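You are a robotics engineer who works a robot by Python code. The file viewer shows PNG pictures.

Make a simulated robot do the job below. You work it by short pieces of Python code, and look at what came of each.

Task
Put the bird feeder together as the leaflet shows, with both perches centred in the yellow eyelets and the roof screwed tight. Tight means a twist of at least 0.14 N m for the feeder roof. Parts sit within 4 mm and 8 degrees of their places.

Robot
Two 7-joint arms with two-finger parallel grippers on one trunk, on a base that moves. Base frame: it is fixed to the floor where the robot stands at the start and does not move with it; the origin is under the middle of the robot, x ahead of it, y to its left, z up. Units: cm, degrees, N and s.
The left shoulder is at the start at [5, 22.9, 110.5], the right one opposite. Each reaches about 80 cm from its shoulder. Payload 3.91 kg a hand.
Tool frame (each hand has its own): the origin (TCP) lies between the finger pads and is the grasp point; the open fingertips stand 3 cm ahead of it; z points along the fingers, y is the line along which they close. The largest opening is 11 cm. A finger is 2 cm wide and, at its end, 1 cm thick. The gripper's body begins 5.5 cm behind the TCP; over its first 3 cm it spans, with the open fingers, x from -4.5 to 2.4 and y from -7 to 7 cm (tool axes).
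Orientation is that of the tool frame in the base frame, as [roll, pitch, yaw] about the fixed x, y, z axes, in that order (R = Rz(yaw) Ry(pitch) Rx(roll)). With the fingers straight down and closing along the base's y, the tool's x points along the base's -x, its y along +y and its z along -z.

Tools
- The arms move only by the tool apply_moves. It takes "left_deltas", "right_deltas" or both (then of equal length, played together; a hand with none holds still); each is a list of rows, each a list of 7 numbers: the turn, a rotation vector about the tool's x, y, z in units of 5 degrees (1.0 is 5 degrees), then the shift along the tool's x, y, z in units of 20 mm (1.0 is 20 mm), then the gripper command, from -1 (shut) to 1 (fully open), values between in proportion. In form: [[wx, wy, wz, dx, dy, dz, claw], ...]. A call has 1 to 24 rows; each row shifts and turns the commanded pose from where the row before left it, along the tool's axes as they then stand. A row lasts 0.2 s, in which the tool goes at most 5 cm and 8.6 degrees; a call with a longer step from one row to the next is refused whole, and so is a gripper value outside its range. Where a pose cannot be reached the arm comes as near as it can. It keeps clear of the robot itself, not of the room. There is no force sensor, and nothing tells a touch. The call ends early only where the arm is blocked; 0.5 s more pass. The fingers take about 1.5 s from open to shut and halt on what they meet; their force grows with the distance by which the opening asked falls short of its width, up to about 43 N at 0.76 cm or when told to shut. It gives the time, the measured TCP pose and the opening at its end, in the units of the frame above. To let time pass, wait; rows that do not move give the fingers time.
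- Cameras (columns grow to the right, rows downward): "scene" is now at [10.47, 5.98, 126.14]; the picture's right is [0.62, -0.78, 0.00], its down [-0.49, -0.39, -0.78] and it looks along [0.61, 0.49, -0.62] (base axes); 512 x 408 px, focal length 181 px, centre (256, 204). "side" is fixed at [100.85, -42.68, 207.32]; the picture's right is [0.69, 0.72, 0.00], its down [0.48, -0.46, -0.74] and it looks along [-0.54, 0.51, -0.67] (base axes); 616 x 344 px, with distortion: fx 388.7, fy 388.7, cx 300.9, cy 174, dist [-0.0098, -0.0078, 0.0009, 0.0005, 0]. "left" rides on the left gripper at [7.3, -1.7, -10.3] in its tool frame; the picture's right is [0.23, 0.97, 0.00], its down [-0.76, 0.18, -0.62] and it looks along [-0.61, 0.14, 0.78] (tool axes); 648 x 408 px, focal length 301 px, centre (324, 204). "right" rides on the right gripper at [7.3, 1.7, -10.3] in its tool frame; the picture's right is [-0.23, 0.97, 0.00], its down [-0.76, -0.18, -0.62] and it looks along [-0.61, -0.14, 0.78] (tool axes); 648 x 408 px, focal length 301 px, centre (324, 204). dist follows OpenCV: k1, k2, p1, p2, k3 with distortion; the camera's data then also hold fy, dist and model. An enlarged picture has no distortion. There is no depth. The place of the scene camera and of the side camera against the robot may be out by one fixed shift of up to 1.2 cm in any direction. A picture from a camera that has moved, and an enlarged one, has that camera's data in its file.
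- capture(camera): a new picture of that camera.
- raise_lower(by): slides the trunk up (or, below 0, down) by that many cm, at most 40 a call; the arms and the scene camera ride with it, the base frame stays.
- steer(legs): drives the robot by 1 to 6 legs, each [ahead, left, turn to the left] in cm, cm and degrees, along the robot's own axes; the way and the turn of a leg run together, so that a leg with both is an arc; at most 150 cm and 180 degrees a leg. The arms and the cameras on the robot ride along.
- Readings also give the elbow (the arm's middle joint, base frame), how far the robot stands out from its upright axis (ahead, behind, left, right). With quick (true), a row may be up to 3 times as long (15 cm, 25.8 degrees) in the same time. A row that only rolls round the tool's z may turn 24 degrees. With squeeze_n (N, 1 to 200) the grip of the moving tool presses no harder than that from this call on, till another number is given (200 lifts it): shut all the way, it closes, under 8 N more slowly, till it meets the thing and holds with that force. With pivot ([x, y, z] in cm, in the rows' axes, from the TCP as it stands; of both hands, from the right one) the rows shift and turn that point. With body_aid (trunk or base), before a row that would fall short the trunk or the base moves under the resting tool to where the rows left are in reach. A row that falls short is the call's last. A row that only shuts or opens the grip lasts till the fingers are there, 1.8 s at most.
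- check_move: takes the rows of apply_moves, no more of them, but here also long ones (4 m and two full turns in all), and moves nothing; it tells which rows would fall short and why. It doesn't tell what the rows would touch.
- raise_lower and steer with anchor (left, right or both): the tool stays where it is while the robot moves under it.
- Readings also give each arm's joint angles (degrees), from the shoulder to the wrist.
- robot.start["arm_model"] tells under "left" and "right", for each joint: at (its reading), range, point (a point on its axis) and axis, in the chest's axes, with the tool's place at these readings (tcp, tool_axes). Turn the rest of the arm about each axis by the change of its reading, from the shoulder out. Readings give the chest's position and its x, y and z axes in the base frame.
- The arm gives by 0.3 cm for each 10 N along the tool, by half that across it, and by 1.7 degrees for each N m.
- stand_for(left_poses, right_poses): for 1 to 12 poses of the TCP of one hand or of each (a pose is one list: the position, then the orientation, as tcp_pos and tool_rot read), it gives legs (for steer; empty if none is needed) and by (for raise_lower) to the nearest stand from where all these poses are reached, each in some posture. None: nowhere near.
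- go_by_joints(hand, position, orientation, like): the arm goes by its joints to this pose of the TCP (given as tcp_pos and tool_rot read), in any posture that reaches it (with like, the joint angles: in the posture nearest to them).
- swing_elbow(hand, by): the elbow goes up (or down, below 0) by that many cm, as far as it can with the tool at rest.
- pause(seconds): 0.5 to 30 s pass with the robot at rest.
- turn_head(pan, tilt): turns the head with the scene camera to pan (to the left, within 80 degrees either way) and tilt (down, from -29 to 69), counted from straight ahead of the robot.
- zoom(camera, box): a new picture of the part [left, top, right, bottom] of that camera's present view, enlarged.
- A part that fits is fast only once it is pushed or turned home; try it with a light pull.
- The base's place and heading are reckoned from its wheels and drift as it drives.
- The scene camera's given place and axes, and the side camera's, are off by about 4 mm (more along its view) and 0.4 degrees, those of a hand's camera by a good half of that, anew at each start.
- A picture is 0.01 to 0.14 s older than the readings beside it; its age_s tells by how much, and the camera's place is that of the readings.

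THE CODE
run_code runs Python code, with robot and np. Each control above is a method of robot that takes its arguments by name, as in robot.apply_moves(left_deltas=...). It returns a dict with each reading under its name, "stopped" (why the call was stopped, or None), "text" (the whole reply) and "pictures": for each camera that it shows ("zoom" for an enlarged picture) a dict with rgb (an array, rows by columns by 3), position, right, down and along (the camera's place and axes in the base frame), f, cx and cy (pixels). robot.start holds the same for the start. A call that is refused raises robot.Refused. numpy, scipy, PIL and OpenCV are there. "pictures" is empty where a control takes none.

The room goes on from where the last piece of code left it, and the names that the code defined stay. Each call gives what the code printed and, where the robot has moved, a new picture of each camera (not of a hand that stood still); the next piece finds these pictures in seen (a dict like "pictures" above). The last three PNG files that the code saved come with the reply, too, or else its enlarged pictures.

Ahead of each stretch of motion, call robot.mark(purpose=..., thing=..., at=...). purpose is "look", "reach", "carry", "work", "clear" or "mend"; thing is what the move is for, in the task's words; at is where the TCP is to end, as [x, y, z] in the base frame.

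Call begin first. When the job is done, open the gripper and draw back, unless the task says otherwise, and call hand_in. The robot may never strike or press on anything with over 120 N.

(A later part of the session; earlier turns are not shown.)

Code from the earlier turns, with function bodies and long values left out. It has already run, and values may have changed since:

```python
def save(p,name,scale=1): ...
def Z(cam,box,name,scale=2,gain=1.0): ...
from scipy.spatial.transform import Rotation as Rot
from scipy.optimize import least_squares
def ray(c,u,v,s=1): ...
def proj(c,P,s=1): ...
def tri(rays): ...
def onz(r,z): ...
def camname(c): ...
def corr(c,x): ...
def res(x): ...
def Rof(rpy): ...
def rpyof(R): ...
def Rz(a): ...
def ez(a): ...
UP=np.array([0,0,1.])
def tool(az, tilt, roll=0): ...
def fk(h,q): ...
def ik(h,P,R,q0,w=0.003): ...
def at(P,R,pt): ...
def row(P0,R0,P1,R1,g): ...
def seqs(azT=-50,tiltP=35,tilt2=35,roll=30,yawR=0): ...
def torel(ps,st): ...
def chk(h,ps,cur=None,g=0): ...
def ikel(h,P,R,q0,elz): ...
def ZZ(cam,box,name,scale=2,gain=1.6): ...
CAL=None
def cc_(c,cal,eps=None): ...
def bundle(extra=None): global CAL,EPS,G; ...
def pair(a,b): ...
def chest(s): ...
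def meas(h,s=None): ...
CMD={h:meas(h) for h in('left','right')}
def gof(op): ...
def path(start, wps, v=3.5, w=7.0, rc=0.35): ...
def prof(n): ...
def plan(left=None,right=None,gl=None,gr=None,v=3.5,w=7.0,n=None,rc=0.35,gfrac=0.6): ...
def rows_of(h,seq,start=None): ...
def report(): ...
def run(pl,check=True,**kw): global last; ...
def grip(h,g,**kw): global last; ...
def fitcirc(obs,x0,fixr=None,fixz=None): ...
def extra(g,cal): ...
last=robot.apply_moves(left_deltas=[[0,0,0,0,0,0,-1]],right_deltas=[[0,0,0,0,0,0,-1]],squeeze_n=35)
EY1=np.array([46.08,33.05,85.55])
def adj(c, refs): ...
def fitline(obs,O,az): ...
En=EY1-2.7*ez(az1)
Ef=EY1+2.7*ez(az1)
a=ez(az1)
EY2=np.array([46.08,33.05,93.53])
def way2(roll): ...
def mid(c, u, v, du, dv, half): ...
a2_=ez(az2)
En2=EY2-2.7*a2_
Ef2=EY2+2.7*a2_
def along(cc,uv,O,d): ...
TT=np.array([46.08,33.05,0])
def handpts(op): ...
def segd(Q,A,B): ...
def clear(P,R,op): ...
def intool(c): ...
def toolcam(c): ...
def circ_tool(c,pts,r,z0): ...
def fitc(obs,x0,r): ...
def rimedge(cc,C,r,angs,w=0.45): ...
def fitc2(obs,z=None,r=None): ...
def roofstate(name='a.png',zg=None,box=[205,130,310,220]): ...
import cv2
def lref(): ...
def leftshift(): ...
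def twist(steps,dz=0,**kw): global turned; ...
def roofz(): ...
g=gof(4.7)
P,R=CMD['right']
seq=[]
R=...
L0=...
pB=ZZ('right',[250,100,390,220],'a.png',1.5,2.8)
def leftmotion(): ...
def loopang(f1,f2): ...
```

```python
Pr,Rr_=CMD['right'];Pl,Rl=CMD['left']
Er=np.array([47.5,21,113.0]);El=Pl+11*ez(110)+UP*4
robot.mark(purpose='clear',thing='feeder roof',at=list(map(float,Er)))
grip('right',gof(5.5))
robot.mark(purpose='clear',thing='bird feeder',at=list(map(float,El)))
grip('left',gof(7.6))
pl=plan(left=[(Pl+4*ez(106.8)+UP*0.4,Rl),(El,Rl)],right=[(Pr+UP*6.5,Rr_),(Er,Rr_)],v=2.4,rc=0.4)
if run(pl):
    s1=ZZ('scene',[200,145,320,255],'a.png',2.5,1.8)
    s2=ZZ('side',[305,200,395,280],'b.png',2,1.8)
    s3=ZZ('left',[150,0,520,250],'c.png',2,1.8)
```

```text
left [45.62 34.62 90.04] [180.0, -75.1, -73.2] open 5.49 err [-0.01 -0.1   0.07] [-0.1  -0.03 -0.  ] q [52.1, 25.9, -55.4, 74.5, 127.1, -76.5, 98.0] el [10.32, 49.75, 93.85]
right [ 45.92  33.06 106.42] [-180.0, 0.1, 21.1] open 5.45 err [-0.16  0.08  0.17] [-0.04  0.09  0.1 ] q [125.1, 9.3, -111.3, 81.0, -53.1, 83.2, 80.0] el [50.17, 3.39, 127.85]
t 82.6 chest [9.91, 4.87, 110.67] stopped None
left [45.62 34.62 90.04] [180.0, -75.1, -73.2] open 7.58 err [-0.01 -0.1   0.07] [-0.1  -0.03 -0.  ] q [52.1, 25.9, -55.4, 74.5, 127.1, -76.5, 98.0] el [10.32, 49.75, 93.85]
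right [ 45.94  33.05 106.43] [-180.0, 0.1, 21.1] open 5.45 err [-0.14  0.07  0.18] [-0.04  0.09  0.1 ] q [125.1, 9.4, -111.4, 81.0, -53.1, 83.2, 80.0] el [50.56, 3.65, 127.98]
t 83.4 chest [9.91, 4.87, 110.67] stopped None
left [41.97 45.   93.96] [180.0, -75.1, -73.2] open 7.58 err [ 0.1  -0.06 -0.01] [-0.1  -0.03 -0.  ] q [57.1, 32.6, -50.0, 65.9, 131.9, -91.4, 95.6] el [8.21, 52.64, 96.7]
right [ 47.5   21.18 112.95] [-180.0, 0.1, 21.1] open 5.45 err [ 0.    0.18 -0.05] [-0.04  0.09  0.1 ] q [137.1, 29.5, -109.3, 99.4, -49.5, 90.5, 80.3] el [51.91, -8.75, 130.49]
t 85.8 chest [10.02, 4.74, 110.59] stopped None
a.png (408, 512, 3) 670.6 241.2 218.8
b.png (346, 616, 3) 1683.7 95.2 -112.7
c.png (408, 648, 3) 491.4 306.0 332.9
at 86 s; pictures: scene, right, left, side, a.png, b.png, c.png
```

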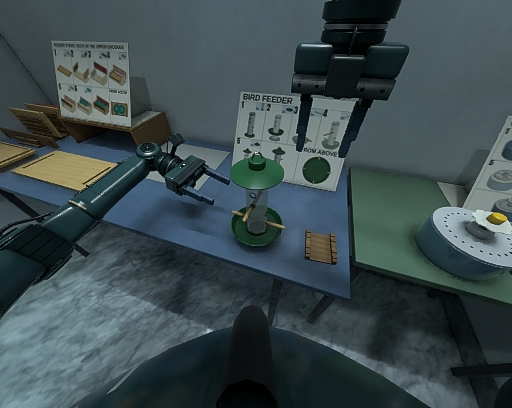

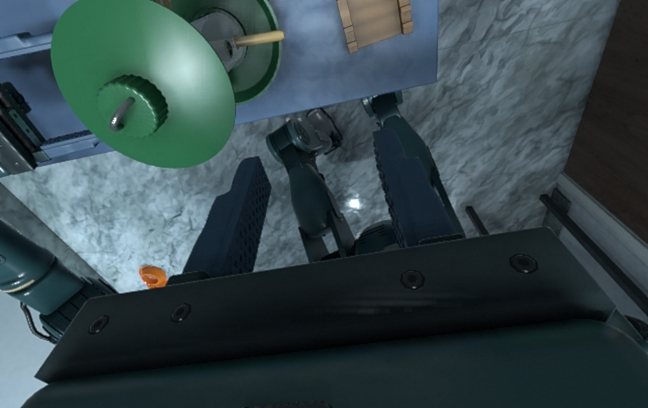

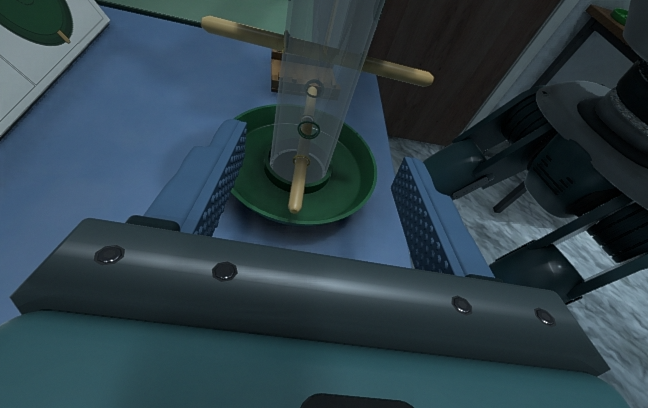

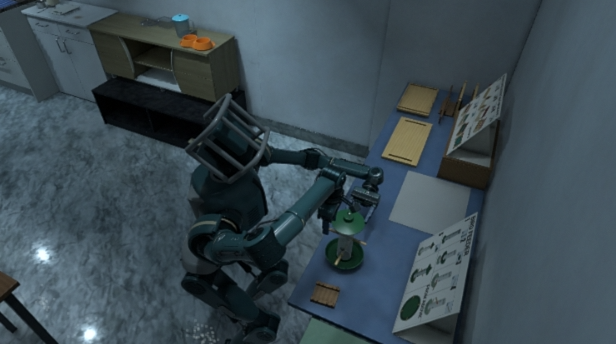

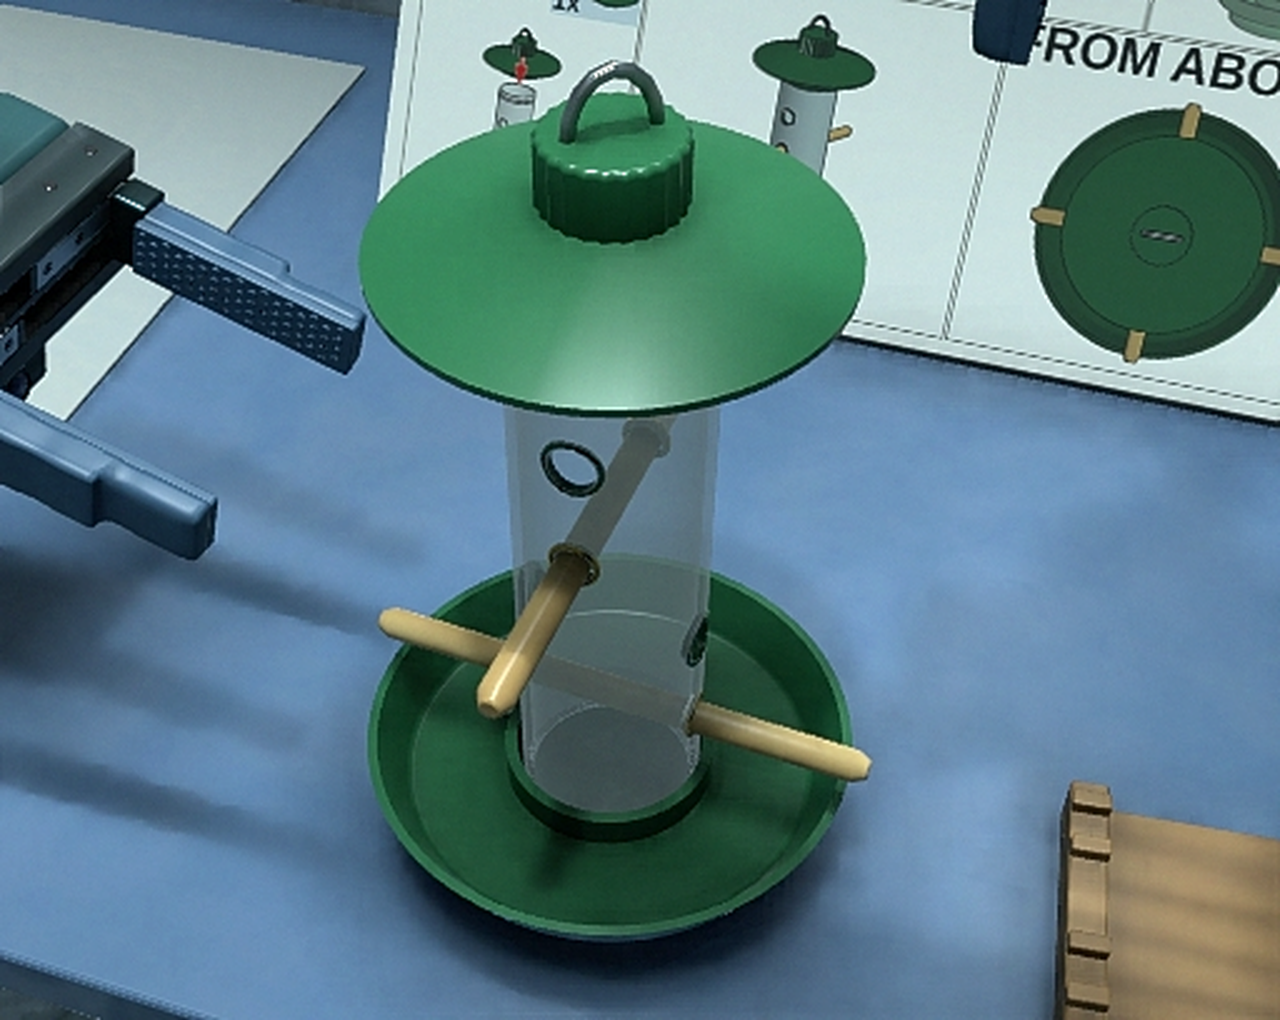

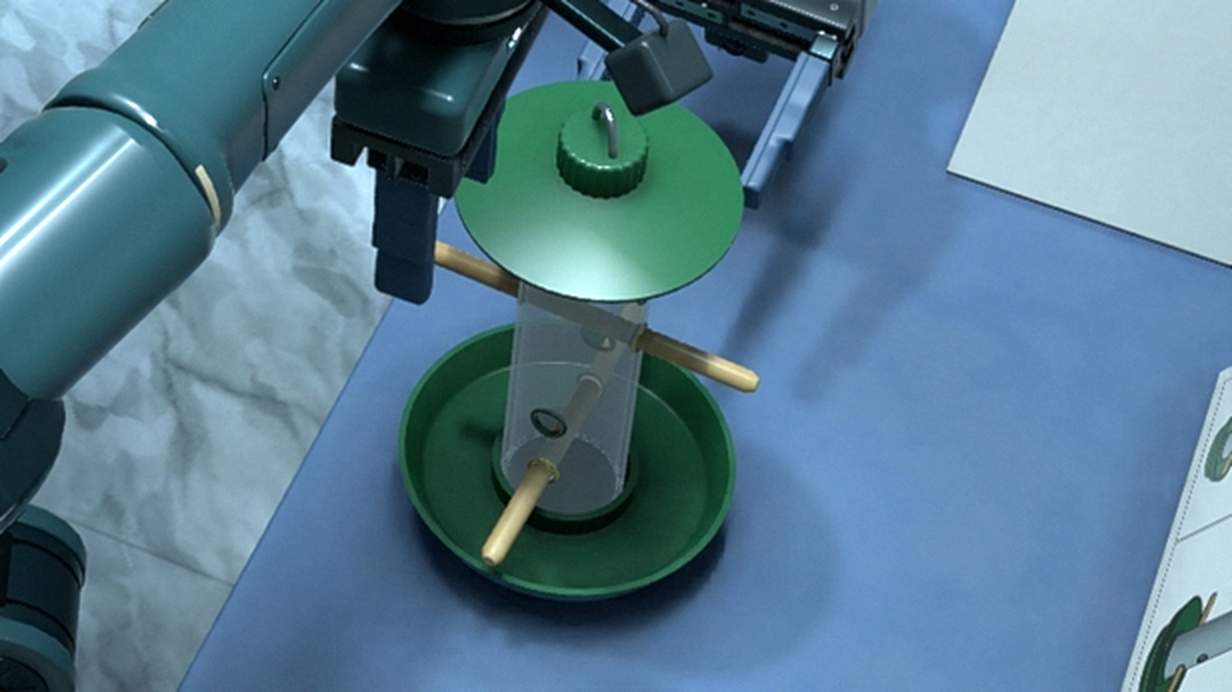

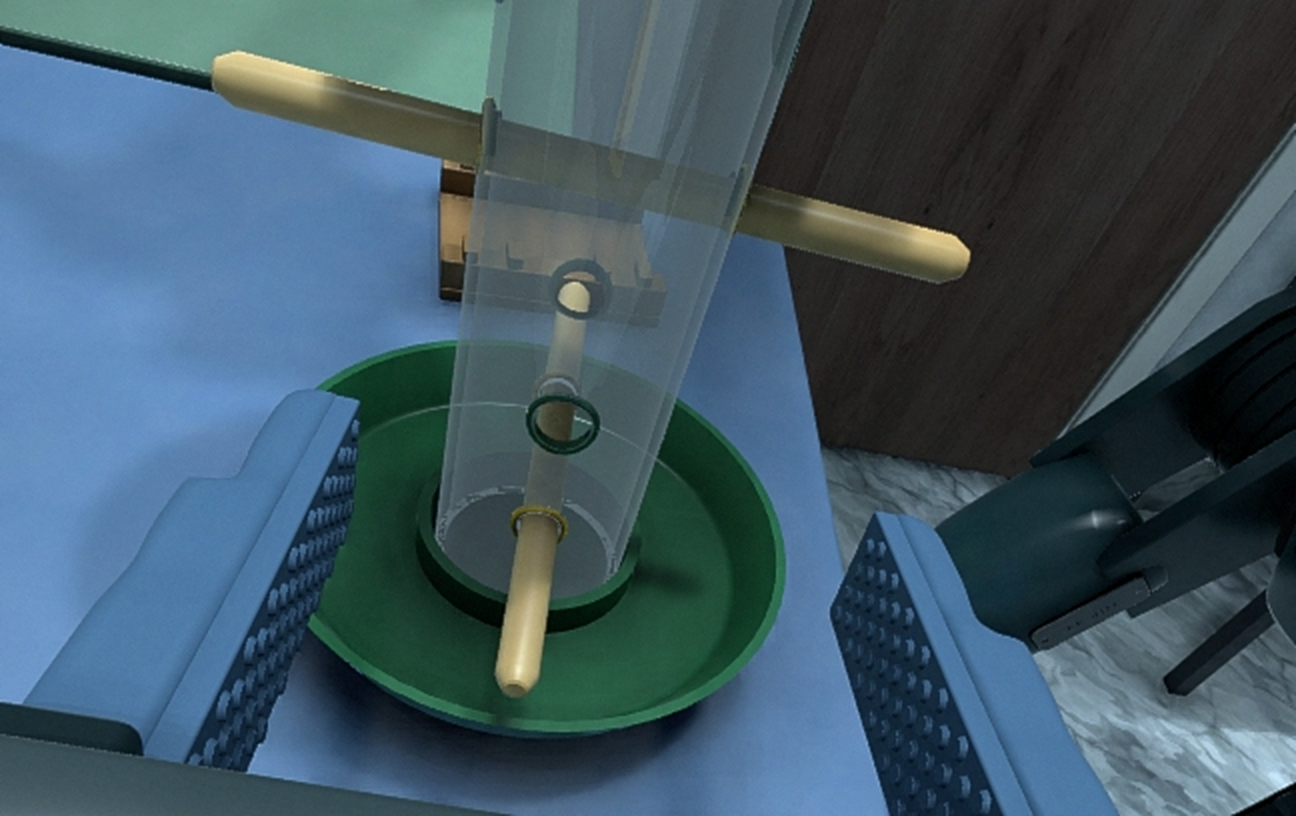

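```python
cs,d=adj(s1,[(En2,(574,565)),(En2+UP*3.38,(573,468)),(Ef2,(646,437))]);print(d)
cl,d=adj(s3,[(Ef,(540,526)),(Ef+UP*3.38,(563,423)),(En+UP*3.38,(581,290))]);print(d)
cd,d=adj(s2,[(En,(543,470)),(En+UP*3.38,(549,422))]);print(d)
dn=-UP*0.08
print('lower ends (scene)',along(cs,(381,621),EY1+dn,a),along(cs,(869,767),EY1+dn,a))
print('lower far end (left)',along(cl,(514,688),EY1+dn,a),'near end (side)',along(cd,(490,561),EY1+dn,a))
print('upper ends (left)',along(cl,(215,76),EY2+dn,a2_),along(cl,(968,261),EY2+dn,a2_),'scene',along(cs,(490,709),EY2+dn,a2_),'side',along(cd,(757,382),EY2+dn,a2_))
print('tray rim',fitc([(cs,[(368,740),(610,931),(852,735)]),(cd,[(399,445),(736,465),(570,594)]),(cl,[(786,565),(560,730),(440,340)])],[46,33,83.4],7.59),'tube axis',TT[:2])
print('roof z',roofz() if False else fitc([(cs,[(360,262),(866,262),(613,409)]),(cd,[(744,200),(610,299),(456,195),(590,80)])],[46,33,101.7],5.98))
```

```text
[-0.71 -0.98]
[-2.42 -6.51]
[ 1.72 -1.11]
lower ends (scene) 7.85 -8.07
lower far end (left) 7.83 near end (side) -8.12
upper ends (left) 8.17 -8.07 scene -7.85 side 7.95
tray rim (array([46.13, 33.19, 83.67]), np.float64(0.139)) tube axis [46.08 33.05]
roof z (array([ 46.11,  33.06, 101.79]), np.float64(0.051))
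at 86 s; pictures: none, as the robot has not moved
```

Request:
hand_in()

```text
Handed in.
```

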